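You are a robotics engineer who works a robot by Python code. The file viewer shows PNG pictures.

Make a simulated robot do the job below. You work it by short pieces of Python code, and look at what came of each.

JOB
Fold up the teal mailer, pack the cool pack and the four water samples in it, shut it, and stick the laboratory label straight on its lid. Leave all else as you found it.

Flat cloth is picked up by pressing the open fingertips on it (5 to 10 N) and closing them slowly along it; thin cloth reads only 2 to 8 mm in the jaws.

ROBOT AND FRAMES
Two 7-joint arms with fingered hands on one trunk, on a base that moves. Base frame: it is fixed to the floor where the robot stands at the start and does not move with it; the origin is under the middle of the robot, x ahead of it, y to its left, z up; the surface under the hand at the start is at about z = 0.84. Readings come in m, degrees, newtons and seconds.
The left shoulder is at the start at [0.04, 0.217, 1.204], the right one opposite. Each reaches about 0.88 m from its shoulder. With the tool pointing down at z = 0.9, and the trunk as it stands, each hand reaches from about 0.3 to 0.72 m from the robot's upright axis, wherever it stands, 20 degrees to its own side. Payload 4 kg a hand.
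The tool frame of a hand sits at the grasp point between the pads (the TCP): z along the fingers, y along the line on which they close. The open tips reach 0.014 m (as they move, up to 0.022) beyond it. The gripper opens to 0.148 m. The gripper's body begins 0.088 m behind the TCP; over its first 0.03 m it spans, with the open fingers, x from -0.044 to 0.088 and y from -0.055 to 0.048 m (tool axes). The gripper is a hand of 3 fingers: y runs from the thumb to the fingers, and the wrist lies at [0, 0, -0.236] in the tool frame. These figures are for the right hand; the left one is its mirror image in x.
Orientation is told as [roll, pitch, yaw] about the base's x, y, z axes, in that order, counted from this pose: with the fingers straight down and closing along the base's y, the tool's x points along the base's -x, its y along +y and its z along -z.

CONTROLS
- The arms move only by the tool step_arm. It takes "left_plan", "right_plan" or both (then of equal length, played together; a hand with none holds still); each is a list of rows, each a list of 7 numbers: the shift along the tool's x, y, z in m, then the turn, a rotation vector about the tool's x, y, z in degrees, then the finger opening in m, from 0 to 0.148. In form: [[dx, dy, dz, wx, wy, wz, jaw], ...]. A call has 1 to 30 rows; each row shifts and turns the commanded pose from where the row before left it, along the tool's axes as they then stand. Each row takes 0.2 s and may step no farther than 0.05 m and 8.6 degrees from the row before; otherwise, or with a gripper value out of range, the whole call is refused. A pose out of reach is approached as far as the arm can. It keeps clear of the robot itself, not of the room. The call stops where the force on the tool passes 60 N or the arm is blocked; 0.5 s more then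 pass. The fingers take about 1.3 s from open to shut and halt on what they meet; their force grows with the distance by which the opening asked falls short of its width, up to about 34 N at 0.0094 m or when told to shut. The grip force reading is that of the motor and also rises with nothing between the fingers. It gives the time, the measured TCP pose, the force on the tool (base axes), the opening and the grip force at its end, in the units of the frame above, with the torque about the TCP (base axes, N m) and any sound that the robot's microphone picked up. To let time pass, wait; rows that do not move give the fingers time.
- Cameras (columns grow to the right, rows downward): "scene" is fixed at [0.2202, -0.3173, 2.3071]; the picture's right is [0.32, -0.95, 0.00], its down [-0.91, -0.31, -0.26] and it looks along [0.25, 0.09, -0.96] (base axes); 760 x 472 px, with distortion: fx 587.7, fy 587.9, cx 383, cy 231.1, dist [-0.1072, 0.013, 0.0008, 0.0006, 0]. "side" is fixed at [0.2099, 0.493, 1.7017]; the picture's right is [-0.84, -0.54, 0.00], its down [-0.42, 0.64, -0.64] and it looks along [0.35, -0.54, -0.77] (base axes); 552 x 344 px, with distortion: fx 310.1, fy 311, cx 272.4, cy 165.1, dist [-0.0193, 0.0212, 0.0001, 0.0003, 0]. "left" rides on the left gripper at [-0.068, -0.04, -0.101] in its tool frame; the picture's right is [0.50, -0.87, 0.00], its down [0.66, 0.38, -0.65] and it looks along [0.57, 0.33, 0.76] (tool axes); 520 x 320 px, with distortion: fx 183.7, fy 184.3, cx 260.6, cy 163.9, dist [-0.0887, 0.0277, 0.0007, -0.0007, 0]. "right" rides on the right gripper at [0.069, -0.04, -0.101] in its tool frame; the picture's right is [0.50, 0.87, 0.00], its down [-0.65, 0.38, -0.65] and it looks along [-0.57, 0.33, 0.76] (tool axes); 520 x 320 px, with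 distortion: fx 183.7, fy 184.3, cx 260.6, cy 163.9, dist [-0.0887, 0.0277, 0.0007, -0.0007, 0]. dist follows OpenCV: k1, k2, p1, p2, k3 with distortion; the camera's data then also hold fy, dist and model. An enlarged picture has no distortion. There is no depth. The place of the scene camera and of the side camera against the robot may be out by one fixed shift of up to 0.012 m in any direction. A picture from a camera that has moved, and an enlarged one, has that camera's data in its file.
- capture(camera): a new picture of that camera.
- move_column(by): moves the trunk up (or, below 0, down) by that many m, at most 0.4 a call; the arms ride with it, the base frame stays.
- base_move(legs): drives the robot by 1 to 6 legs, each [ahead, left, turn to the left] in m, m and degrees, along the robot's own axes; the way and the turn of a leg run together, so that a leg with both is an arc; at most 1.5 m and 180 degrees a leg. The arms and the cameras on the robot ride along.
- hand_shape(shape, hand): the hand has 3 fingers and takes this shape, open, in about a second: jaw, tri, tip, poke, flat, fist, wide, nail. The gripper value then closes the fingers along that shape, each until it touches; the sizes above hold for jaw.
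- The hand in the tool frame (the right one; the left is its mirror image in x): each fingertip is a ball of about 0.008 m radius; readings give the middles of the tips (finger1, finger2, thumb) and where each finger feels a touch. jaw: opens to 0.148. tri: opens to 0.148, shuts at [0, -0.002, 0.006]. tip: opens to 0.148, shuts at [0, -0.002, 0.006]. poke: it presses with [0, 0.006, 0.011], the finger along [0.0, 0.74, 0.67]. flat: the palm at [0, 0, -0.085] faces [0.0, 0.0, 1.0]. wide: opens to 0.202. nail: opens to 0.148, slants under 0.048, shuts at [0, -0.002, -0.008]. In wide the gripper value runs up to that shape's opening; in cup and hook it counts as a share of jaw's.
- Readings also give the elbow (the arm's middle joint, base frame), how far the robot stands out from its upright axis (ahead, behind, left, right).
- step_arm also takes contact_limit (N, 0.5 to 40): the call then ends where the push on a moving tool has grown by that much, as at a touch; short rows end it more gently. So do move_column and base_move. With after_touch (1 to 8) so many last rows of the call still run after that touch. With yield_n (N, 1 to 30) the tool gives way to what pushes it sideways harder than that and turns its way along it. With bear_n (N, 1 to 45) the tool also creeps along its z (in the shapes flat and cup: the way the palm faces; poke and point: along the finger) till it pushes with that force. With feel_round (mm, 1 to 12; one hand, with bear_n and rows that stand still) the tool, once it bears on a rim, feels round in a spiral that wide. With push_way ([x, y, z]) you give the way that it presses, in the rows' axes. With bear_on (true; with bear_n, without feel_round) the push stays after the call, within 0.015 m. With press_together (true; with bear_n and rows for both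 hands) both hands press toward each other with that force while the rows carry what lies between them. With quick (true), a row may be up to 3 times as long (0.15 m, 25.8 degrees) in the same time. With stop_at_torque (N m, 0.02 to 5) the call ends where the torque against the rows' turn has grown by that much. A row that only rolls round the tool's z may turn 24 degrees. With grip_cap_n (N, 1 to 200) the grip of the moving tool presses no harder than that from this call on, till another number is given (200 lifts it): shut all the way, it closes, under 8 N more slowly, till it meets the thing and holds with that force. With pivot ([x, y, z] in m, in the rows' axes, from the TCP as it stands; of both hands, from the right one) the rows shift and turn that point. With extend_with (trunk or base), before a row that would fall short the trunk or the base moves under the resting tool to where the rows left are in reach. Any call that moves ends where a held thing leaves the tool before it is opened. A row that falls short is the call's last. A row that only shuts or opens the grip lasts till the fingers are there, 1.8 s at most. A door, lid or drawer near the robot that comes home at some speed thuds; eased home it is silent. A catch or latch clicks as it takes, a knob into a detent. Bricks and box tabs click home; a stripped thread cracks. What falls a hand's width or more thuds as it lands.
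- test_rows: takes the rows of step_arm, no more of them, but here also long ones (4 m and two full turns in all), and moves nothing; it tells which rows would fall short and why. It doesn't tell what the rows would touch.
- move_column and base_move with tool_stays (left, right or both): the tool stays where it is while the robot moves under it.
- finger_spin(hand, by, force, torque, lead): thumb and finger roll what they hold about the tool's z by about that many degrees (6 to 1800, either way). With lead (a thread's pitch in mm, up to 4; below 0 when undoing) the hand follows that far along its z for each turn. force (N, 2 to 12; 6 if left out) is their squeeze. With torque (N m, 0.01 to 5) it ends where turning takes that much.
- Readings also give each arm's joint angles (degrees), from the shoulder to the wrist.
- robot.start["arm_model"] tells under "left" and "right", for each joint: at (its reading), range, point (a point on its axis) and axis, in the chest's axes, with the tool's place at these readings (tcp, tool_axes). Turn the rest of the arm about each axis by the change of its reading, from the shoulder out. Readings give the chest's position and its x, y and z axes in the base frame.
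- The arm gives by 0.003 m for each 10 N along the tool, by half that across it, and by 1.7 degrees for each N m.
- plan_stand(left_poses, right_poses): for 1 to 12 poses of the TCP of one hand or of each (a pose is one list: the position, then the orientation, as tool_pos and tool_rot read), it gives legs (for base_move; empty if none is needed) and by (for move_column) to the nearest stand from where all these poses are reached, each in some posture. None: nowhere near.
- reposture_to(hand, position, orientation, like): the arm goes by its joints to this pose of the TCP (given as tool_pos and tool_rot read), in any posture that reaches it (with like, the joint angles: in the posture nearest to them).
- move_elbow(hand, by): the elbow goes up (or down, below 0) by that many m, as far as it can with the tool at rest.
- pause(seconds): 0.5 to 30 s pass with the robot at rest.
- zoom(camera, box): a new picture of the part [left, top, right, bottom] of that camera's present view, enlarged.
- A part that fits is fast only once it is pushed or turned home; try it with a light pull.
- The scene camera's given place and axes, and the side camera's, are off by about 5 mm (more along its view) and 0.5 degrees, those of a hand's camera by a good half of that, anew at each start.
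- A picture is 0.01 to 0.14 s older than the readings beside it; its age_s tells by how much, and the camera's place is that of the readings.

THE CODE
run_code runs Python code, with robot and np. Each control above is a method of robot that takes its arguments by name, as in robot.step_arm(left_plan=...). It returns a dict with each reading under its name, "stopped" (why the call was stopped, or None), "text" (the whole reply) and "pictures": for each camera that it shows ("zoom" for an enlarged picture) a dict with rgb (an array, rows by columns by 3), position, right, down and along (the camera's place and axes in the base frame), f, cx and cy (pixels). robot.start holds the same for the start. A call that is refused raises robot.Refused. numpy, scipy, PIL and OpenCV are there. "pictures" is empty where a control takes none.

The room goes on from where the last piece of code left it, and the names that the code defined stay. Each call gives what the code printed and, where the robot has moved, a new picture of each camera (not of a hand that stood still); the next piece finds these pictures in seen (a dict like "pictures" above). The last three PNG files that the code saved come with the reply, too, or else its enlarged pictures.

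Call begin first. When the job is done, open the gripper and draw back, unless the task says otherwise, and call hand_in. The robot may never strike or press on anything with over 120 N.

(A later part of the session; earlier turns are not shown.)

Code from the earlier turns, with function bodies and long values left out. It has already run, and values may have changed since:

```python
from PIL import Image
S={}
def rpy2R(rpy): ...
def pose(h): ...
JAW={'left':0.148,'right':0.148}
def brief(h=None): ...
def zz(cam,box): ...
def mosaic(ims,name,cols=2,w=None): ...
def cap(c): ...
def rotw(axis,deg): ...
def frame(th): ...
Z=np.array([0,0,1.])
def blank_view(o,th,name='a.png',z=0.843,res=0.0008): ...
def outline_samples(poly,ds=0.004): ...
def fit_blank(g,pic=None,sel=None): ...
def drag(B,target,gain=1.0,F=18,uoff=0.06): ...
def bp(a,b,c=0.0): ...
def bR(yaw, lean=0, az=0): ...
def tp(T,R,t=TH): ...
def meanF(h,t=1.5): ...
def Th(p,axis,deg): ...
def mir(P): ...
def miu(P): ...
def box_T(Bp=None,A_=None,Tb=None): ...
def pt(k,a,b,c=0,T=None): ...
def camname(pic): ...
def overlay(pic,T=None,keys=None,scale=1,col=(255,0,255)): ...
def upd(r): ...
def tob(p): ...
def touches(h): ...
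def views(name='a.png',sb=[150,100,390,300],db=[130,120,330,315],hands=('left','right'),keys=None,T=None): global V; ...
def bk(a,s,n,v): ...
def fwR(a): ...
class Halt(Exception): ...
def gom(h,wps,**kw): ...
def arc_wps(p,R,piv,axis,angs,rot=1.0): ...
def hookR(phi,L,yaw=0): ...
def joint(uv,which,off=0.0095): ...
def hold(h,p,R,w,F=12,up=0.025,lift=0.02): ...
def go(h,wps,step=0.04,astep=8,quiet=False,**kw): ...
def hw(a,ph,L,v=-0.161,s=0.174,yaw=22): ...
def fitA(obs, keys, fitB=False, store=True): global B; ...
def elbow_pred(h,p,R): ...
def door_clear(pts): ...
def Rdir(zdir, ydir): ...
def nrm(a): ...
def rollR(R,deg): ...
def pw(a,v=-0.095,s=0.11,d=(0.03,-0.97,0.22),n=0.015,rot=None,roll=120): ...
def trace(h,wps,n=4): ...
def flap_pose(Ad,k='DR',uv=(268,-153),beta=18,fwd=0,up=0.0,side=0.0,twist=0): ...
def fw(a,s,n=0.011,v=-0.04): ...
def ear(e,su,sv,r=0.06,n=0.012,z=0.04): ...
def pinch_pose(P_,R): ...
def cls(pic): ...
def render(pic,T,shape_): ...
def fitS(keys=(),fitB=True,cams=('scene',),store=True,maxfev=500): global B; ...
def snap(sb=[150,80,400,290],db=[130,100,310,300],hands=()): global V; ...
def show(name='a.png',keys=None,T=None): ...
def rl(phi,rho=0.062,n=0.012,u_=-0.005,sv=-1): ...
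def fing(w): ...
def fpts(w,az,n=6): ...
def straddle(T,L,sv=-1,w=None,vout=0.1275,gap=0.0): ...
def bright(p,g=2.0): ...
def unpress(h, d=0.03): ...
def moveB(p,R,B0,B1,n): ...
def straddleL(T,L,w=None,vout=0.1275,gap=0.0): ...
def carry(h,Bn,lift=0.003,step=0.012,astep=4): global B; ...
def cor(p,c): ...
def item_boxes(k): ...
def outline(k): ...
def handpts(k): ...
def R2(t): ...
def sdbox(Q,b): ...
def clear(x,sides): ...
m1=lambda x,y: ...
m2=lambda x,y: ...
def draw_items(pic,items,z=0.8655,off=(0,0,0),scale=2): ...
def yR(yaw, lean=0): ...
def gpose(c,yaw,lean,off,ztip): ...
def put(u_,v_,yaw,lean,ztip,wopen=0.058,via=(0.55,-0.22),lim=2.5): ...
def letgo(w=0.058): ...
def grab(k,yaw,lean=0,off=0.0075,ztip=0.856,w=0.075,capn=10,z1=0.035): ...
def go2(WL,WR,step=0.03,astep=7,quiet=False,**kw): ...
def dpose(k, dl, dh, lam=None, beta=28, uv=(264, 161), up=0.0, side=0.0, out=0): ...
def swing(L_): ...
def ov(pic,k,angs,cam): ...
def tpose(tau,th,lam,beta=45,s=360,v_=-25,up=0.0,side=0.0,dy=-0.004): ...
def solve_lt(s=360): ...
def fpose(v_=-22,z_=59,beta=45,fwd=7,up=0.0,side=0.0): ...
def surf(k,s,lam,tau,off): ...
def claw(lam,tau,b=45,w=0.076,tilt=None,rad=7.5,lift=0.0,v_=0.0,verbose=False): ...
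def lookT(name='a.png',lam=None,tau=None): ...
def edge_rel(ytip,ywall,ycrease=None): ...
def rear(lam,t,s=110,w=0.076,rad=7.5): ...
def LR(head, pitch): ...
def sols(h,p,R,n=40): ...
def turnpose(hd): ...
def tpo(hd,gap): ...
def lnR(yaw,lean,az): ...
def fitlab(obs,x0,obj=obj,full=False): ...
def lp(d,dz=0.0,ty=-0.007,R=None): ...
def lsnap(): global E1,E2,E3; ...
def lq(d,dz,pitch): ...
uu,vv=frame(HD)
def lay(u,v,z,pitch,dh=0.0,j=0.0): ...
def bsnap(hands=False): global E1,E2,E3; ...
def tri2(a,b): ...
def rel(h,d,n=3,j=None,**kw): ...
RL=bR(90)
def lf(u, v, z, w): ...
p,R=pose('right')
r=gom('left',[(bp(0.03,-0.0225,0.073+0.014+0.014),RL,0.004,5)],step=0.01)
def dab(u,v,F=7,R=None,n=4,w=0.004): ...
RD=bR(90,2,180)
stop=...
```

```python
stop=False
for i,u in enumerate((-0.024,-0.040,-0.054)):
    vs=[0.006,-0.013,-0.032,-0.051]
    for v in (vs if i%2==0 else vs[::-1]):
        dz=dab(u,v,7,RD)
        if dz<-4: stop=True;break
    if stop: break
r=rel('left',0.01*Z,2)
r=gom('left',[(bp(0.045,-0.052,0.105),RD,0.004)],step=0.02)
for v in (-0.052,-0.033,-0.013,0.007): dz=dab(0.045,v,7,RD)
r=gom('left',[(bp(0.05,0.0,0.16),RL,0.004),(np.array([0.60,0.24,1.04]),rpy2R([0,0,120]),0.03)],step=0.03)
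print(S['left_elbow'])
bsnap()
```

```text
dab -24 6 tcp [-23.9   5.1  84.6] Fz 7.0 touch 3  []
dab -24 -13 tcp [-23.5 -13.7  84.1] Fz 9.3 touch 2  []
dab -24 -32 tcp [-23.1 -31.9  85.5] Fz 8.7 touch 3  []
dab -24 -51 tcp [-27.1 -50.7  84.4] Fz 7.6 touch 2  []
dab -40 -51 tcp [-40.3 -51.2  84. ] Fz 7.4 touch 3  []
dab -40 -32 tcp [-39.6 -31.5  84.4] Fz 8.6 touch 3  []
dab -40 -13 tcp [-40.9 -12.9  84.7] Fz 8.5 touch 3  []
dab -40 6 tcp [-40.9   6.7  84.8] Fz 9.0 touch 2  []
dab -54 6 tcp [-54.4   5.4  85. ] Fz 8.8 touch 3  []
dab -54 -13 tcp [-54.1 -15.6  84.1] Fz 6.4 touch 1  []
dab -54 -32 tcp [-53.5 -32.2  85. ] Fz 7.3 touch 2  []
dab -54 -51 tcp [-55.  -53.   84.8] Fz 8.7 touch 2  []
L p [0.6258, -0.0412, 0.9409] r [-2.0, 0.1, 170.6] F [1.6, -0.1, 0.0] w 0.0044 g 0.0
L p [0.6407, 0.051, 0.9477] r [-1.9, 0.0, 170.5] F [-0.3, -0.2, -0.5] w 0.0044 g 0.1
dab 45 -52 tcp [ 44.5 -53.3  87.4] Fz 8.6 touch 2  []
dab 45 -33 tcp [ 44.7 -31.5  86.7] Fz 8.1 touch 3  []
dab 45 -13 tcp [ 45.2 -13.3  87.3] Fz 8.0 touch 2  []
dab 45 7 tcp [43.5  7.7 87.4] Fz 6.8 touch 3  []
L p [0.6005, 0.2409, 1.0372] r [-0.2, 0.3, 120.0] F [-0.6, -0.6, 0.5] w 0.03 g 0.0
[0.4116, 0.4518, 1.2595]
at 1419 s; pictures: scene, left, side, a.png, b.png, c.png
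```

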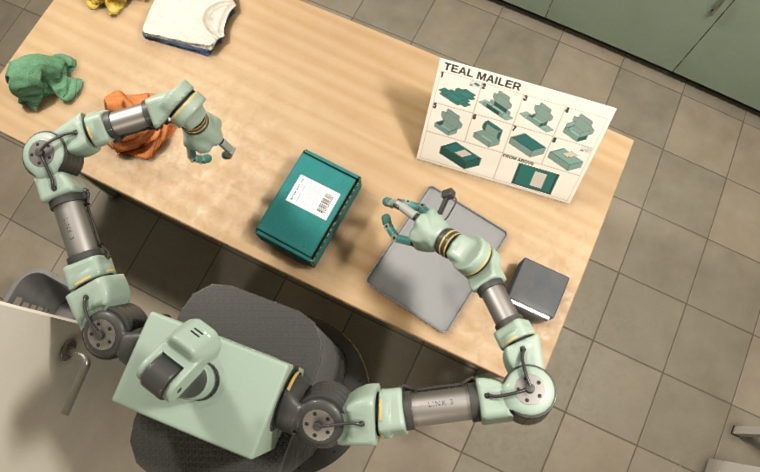

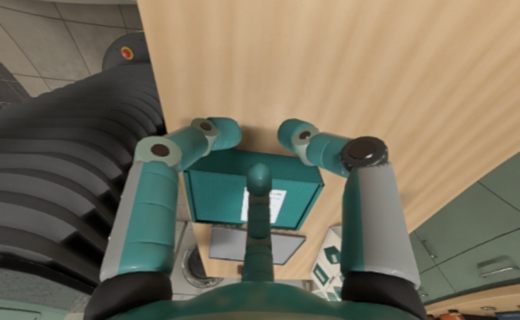

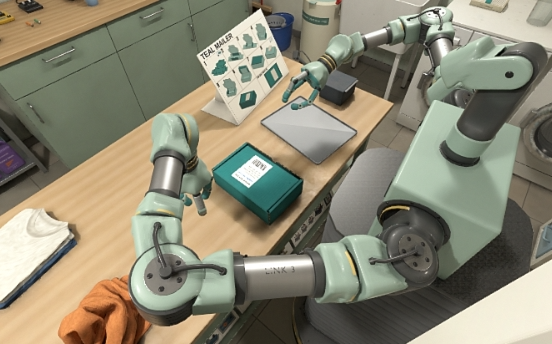

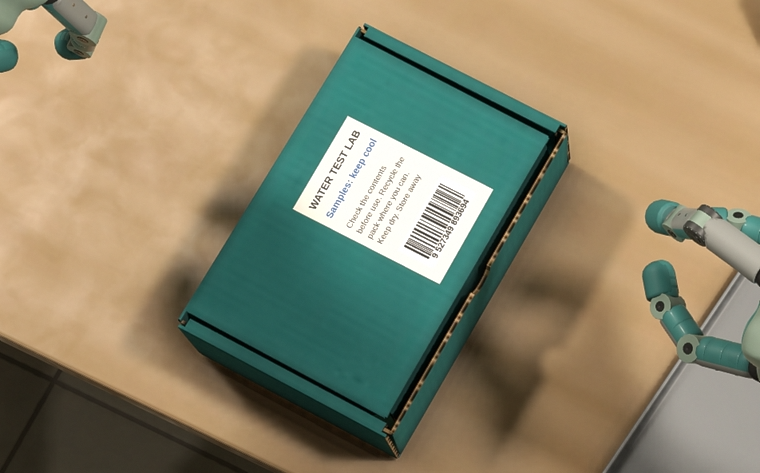

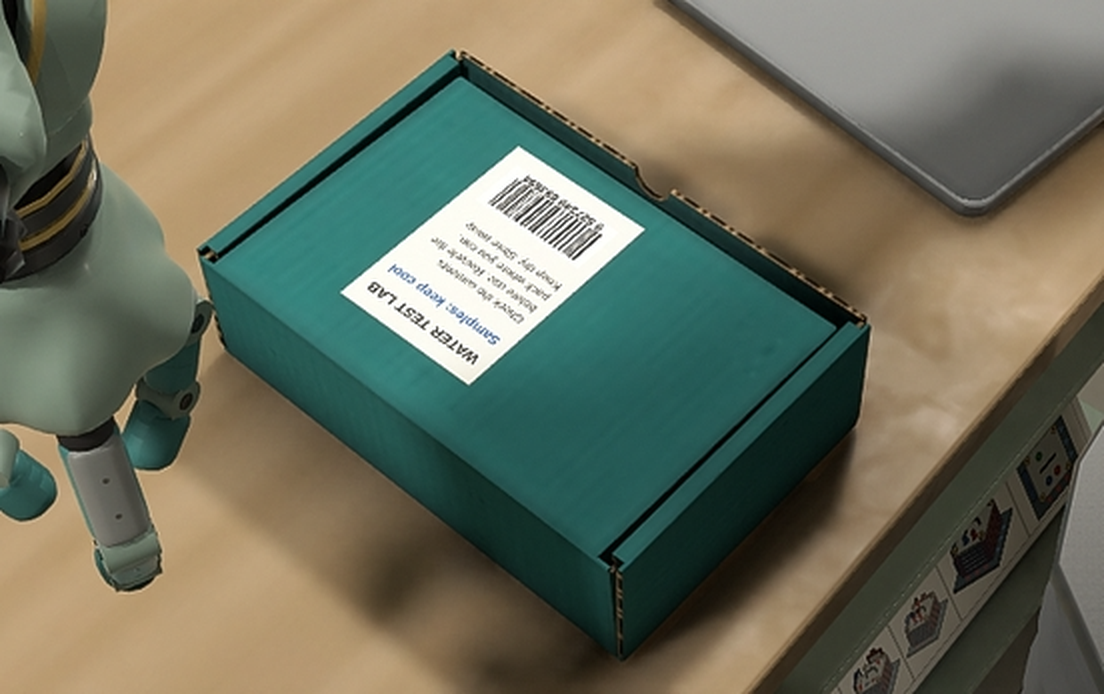

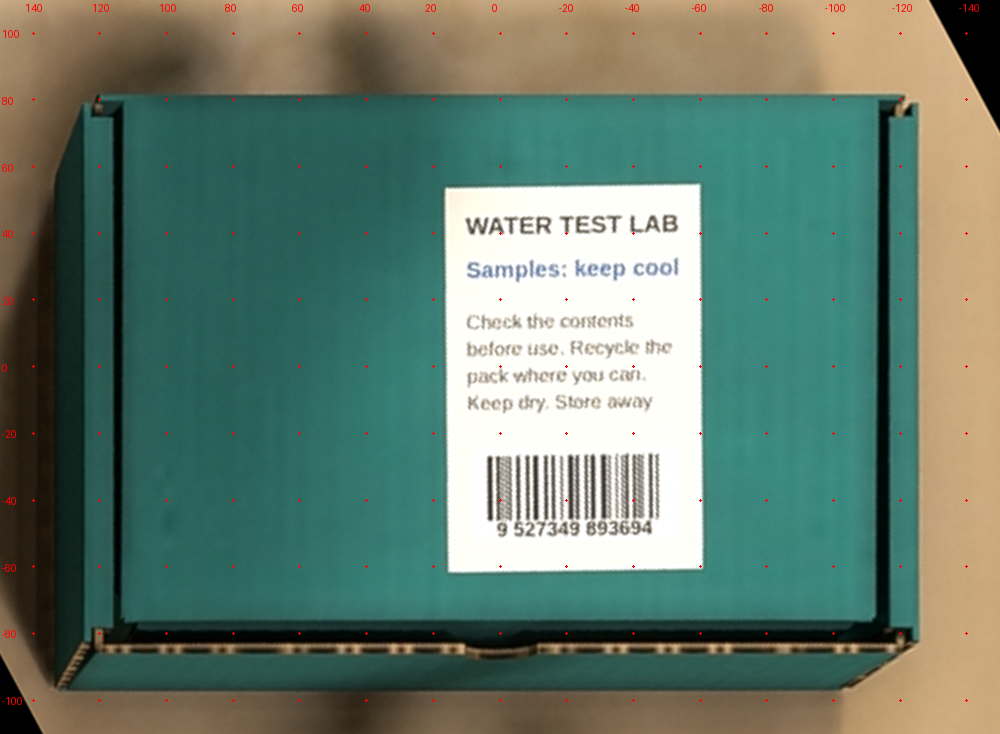

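```python
r=gom('right',[(np.array([0.56,-0.19,0.99]),LR(80,30),0.12)],step=0.02)
F1=cap('right'); print(S['right_elbow'])
Image.fromarray(F1['rgb']).resize((1300,800),Image.LANCZOS).save('a.png')
r=gom('right',[(np.array([0.58,-0.27,1.12]),LR(60,25),0.12)],step=0.03)
r=gom('left',[(np.array([0.60,0.26,1.10]),rpy2R([0,0,110]),0.12)],step=0.03)
print(S['left_elbow'],S['right_elbow'])
Ea=zz('side',[205,135,315,230])
r=upd(robot.pause(seconds=20)); print([l for l in r['text'].split('\n') if 'heard' in l or 'stops so far' in l])
Eb=zz('side',[205,135,315,230])
mosaic([Ea,Eb],'b.png',cols=2)
now=cap('scene'); st=robot.start['pictures']['scene']
mosaic([st,now],'c.png',cols=1,w=1000)
```

```text
R p [0.5592, -0.1926, 0.9897] r [-60.0, -0.2, 170.0] F [-0.1, 0.0, 1.2] w 0.1131 g 0.2
[0.3134, -0.5517, 1.2115]
R p [0.5811, -0.2697, 1.1183] r [-65.1, 0.0, 149.9] F [-0.3, 0.2, 0.0] w 0.1162 g 0.0
L p [0.6011, 0.2601, 1.1013] r [0.2, -0.5, 109.9] F [-0.6, -0.2, 0.5] w 0.1093 g 0.1
[0.3962, 0.4494, 1.2968] [0.2212, -0.583, 1.2183]
['stops so far: 2, the hardest at 69 N']
at 1444 s; pictures: scene, right, left, side, a.png, b.png, c.png
```

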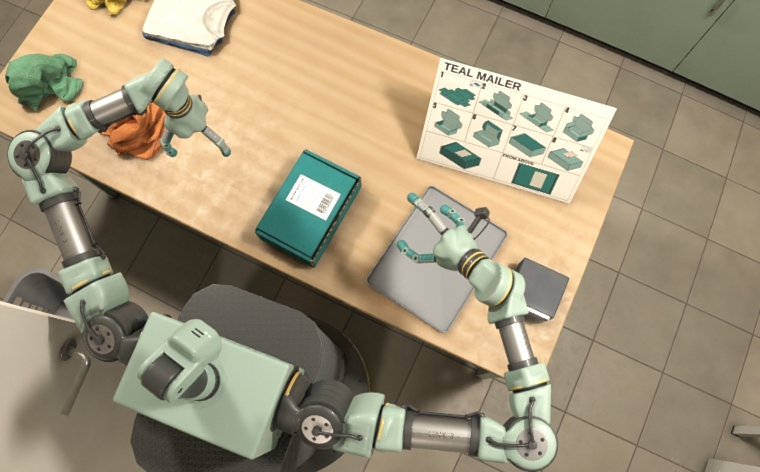

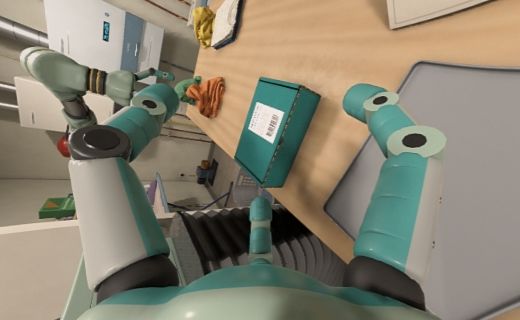

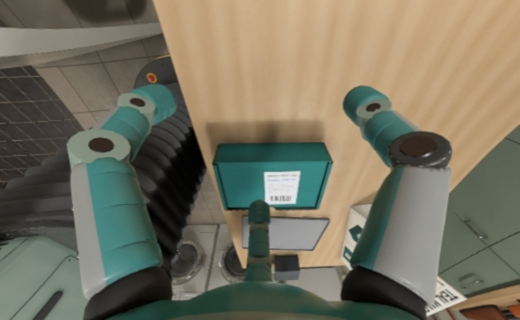

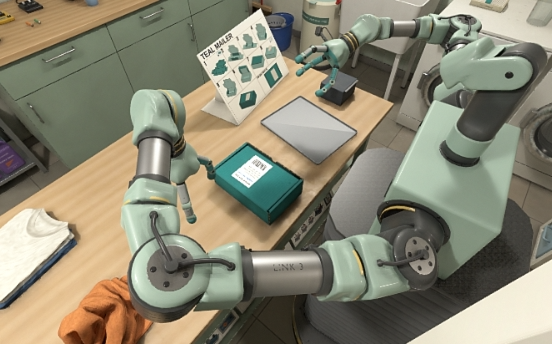

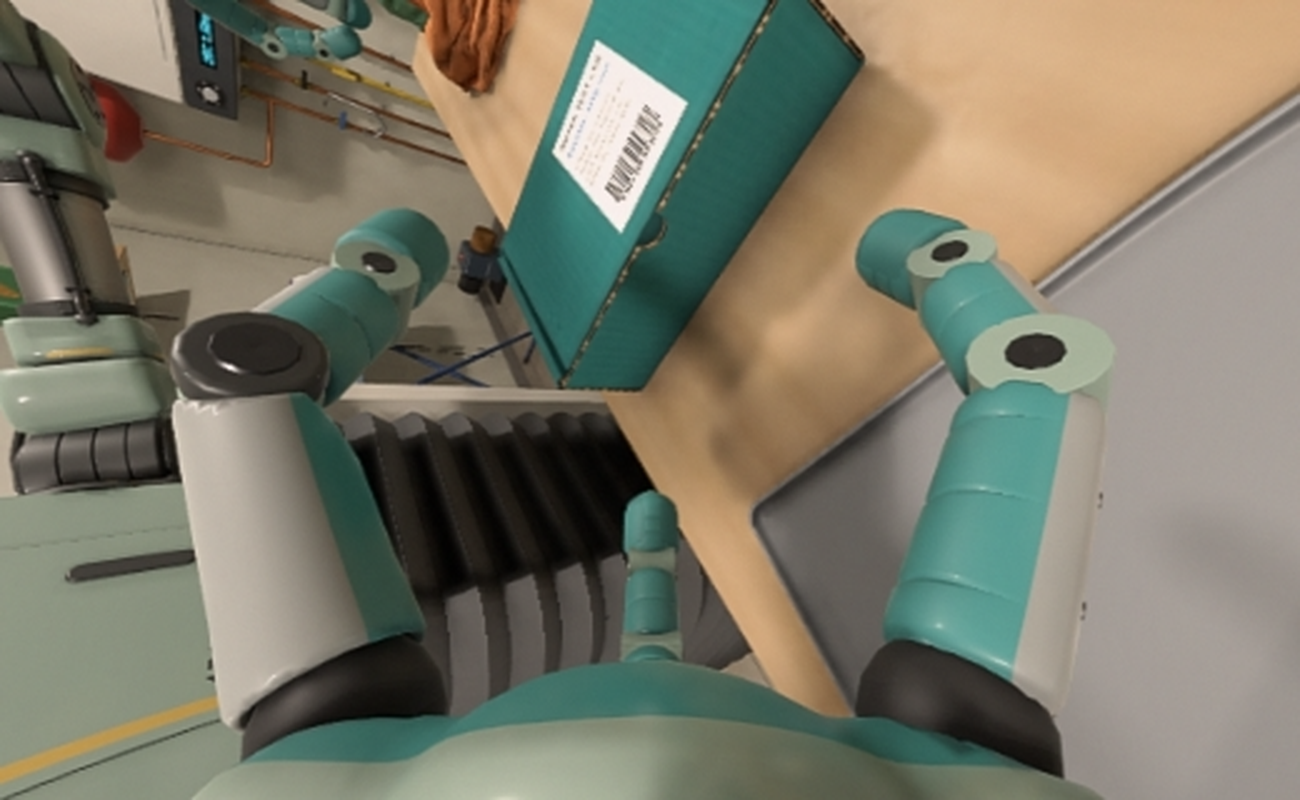

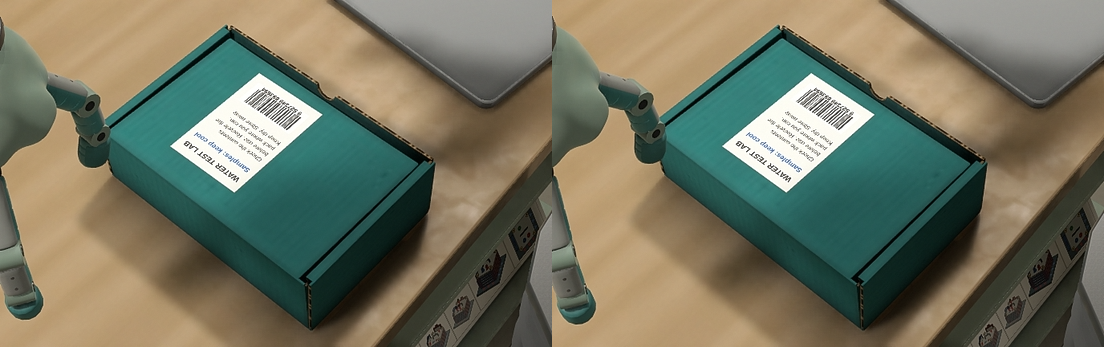

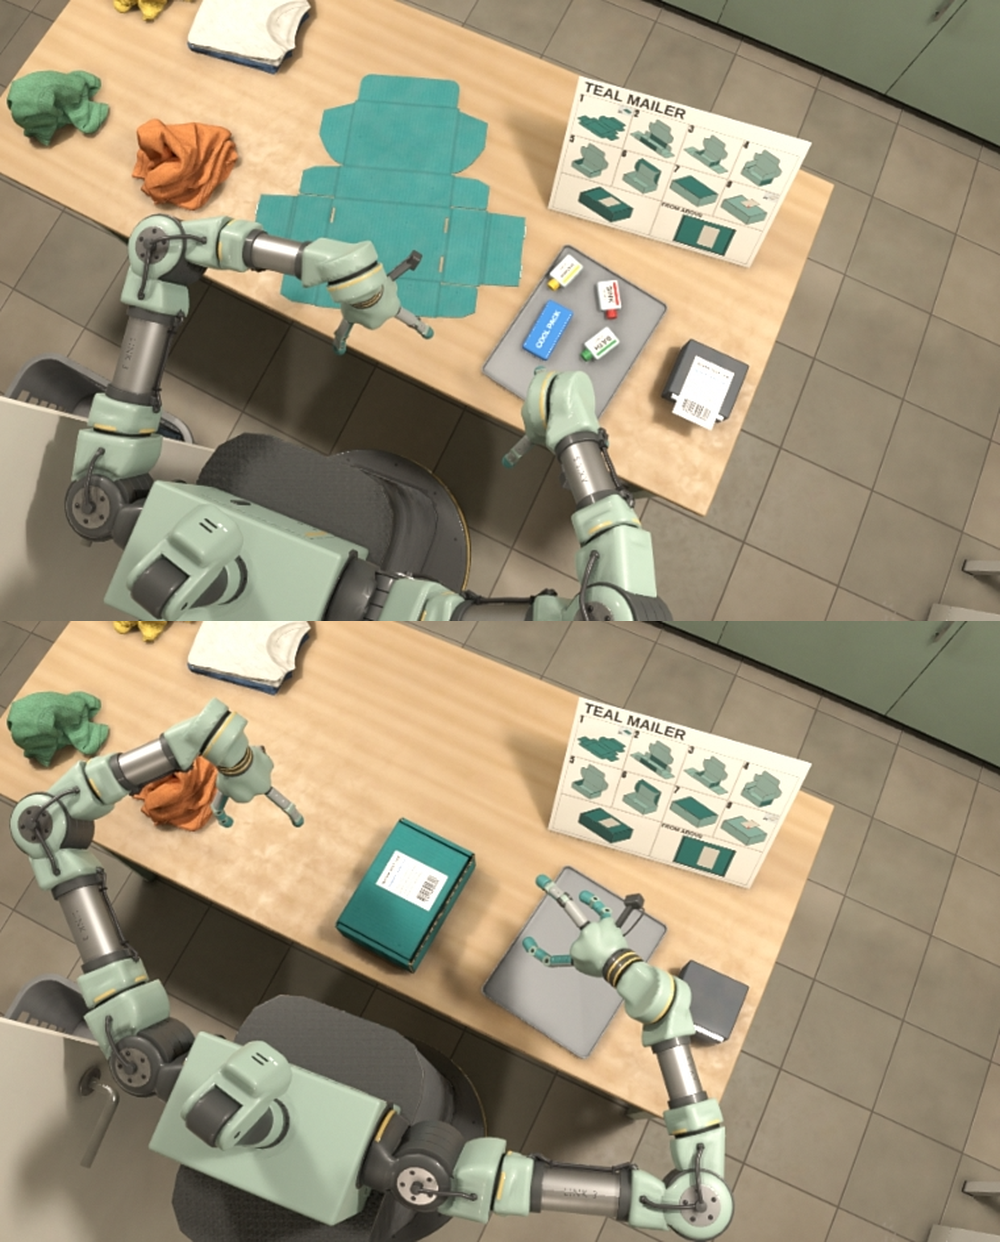

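Request:
hand_in()

```text
Handed in.
```

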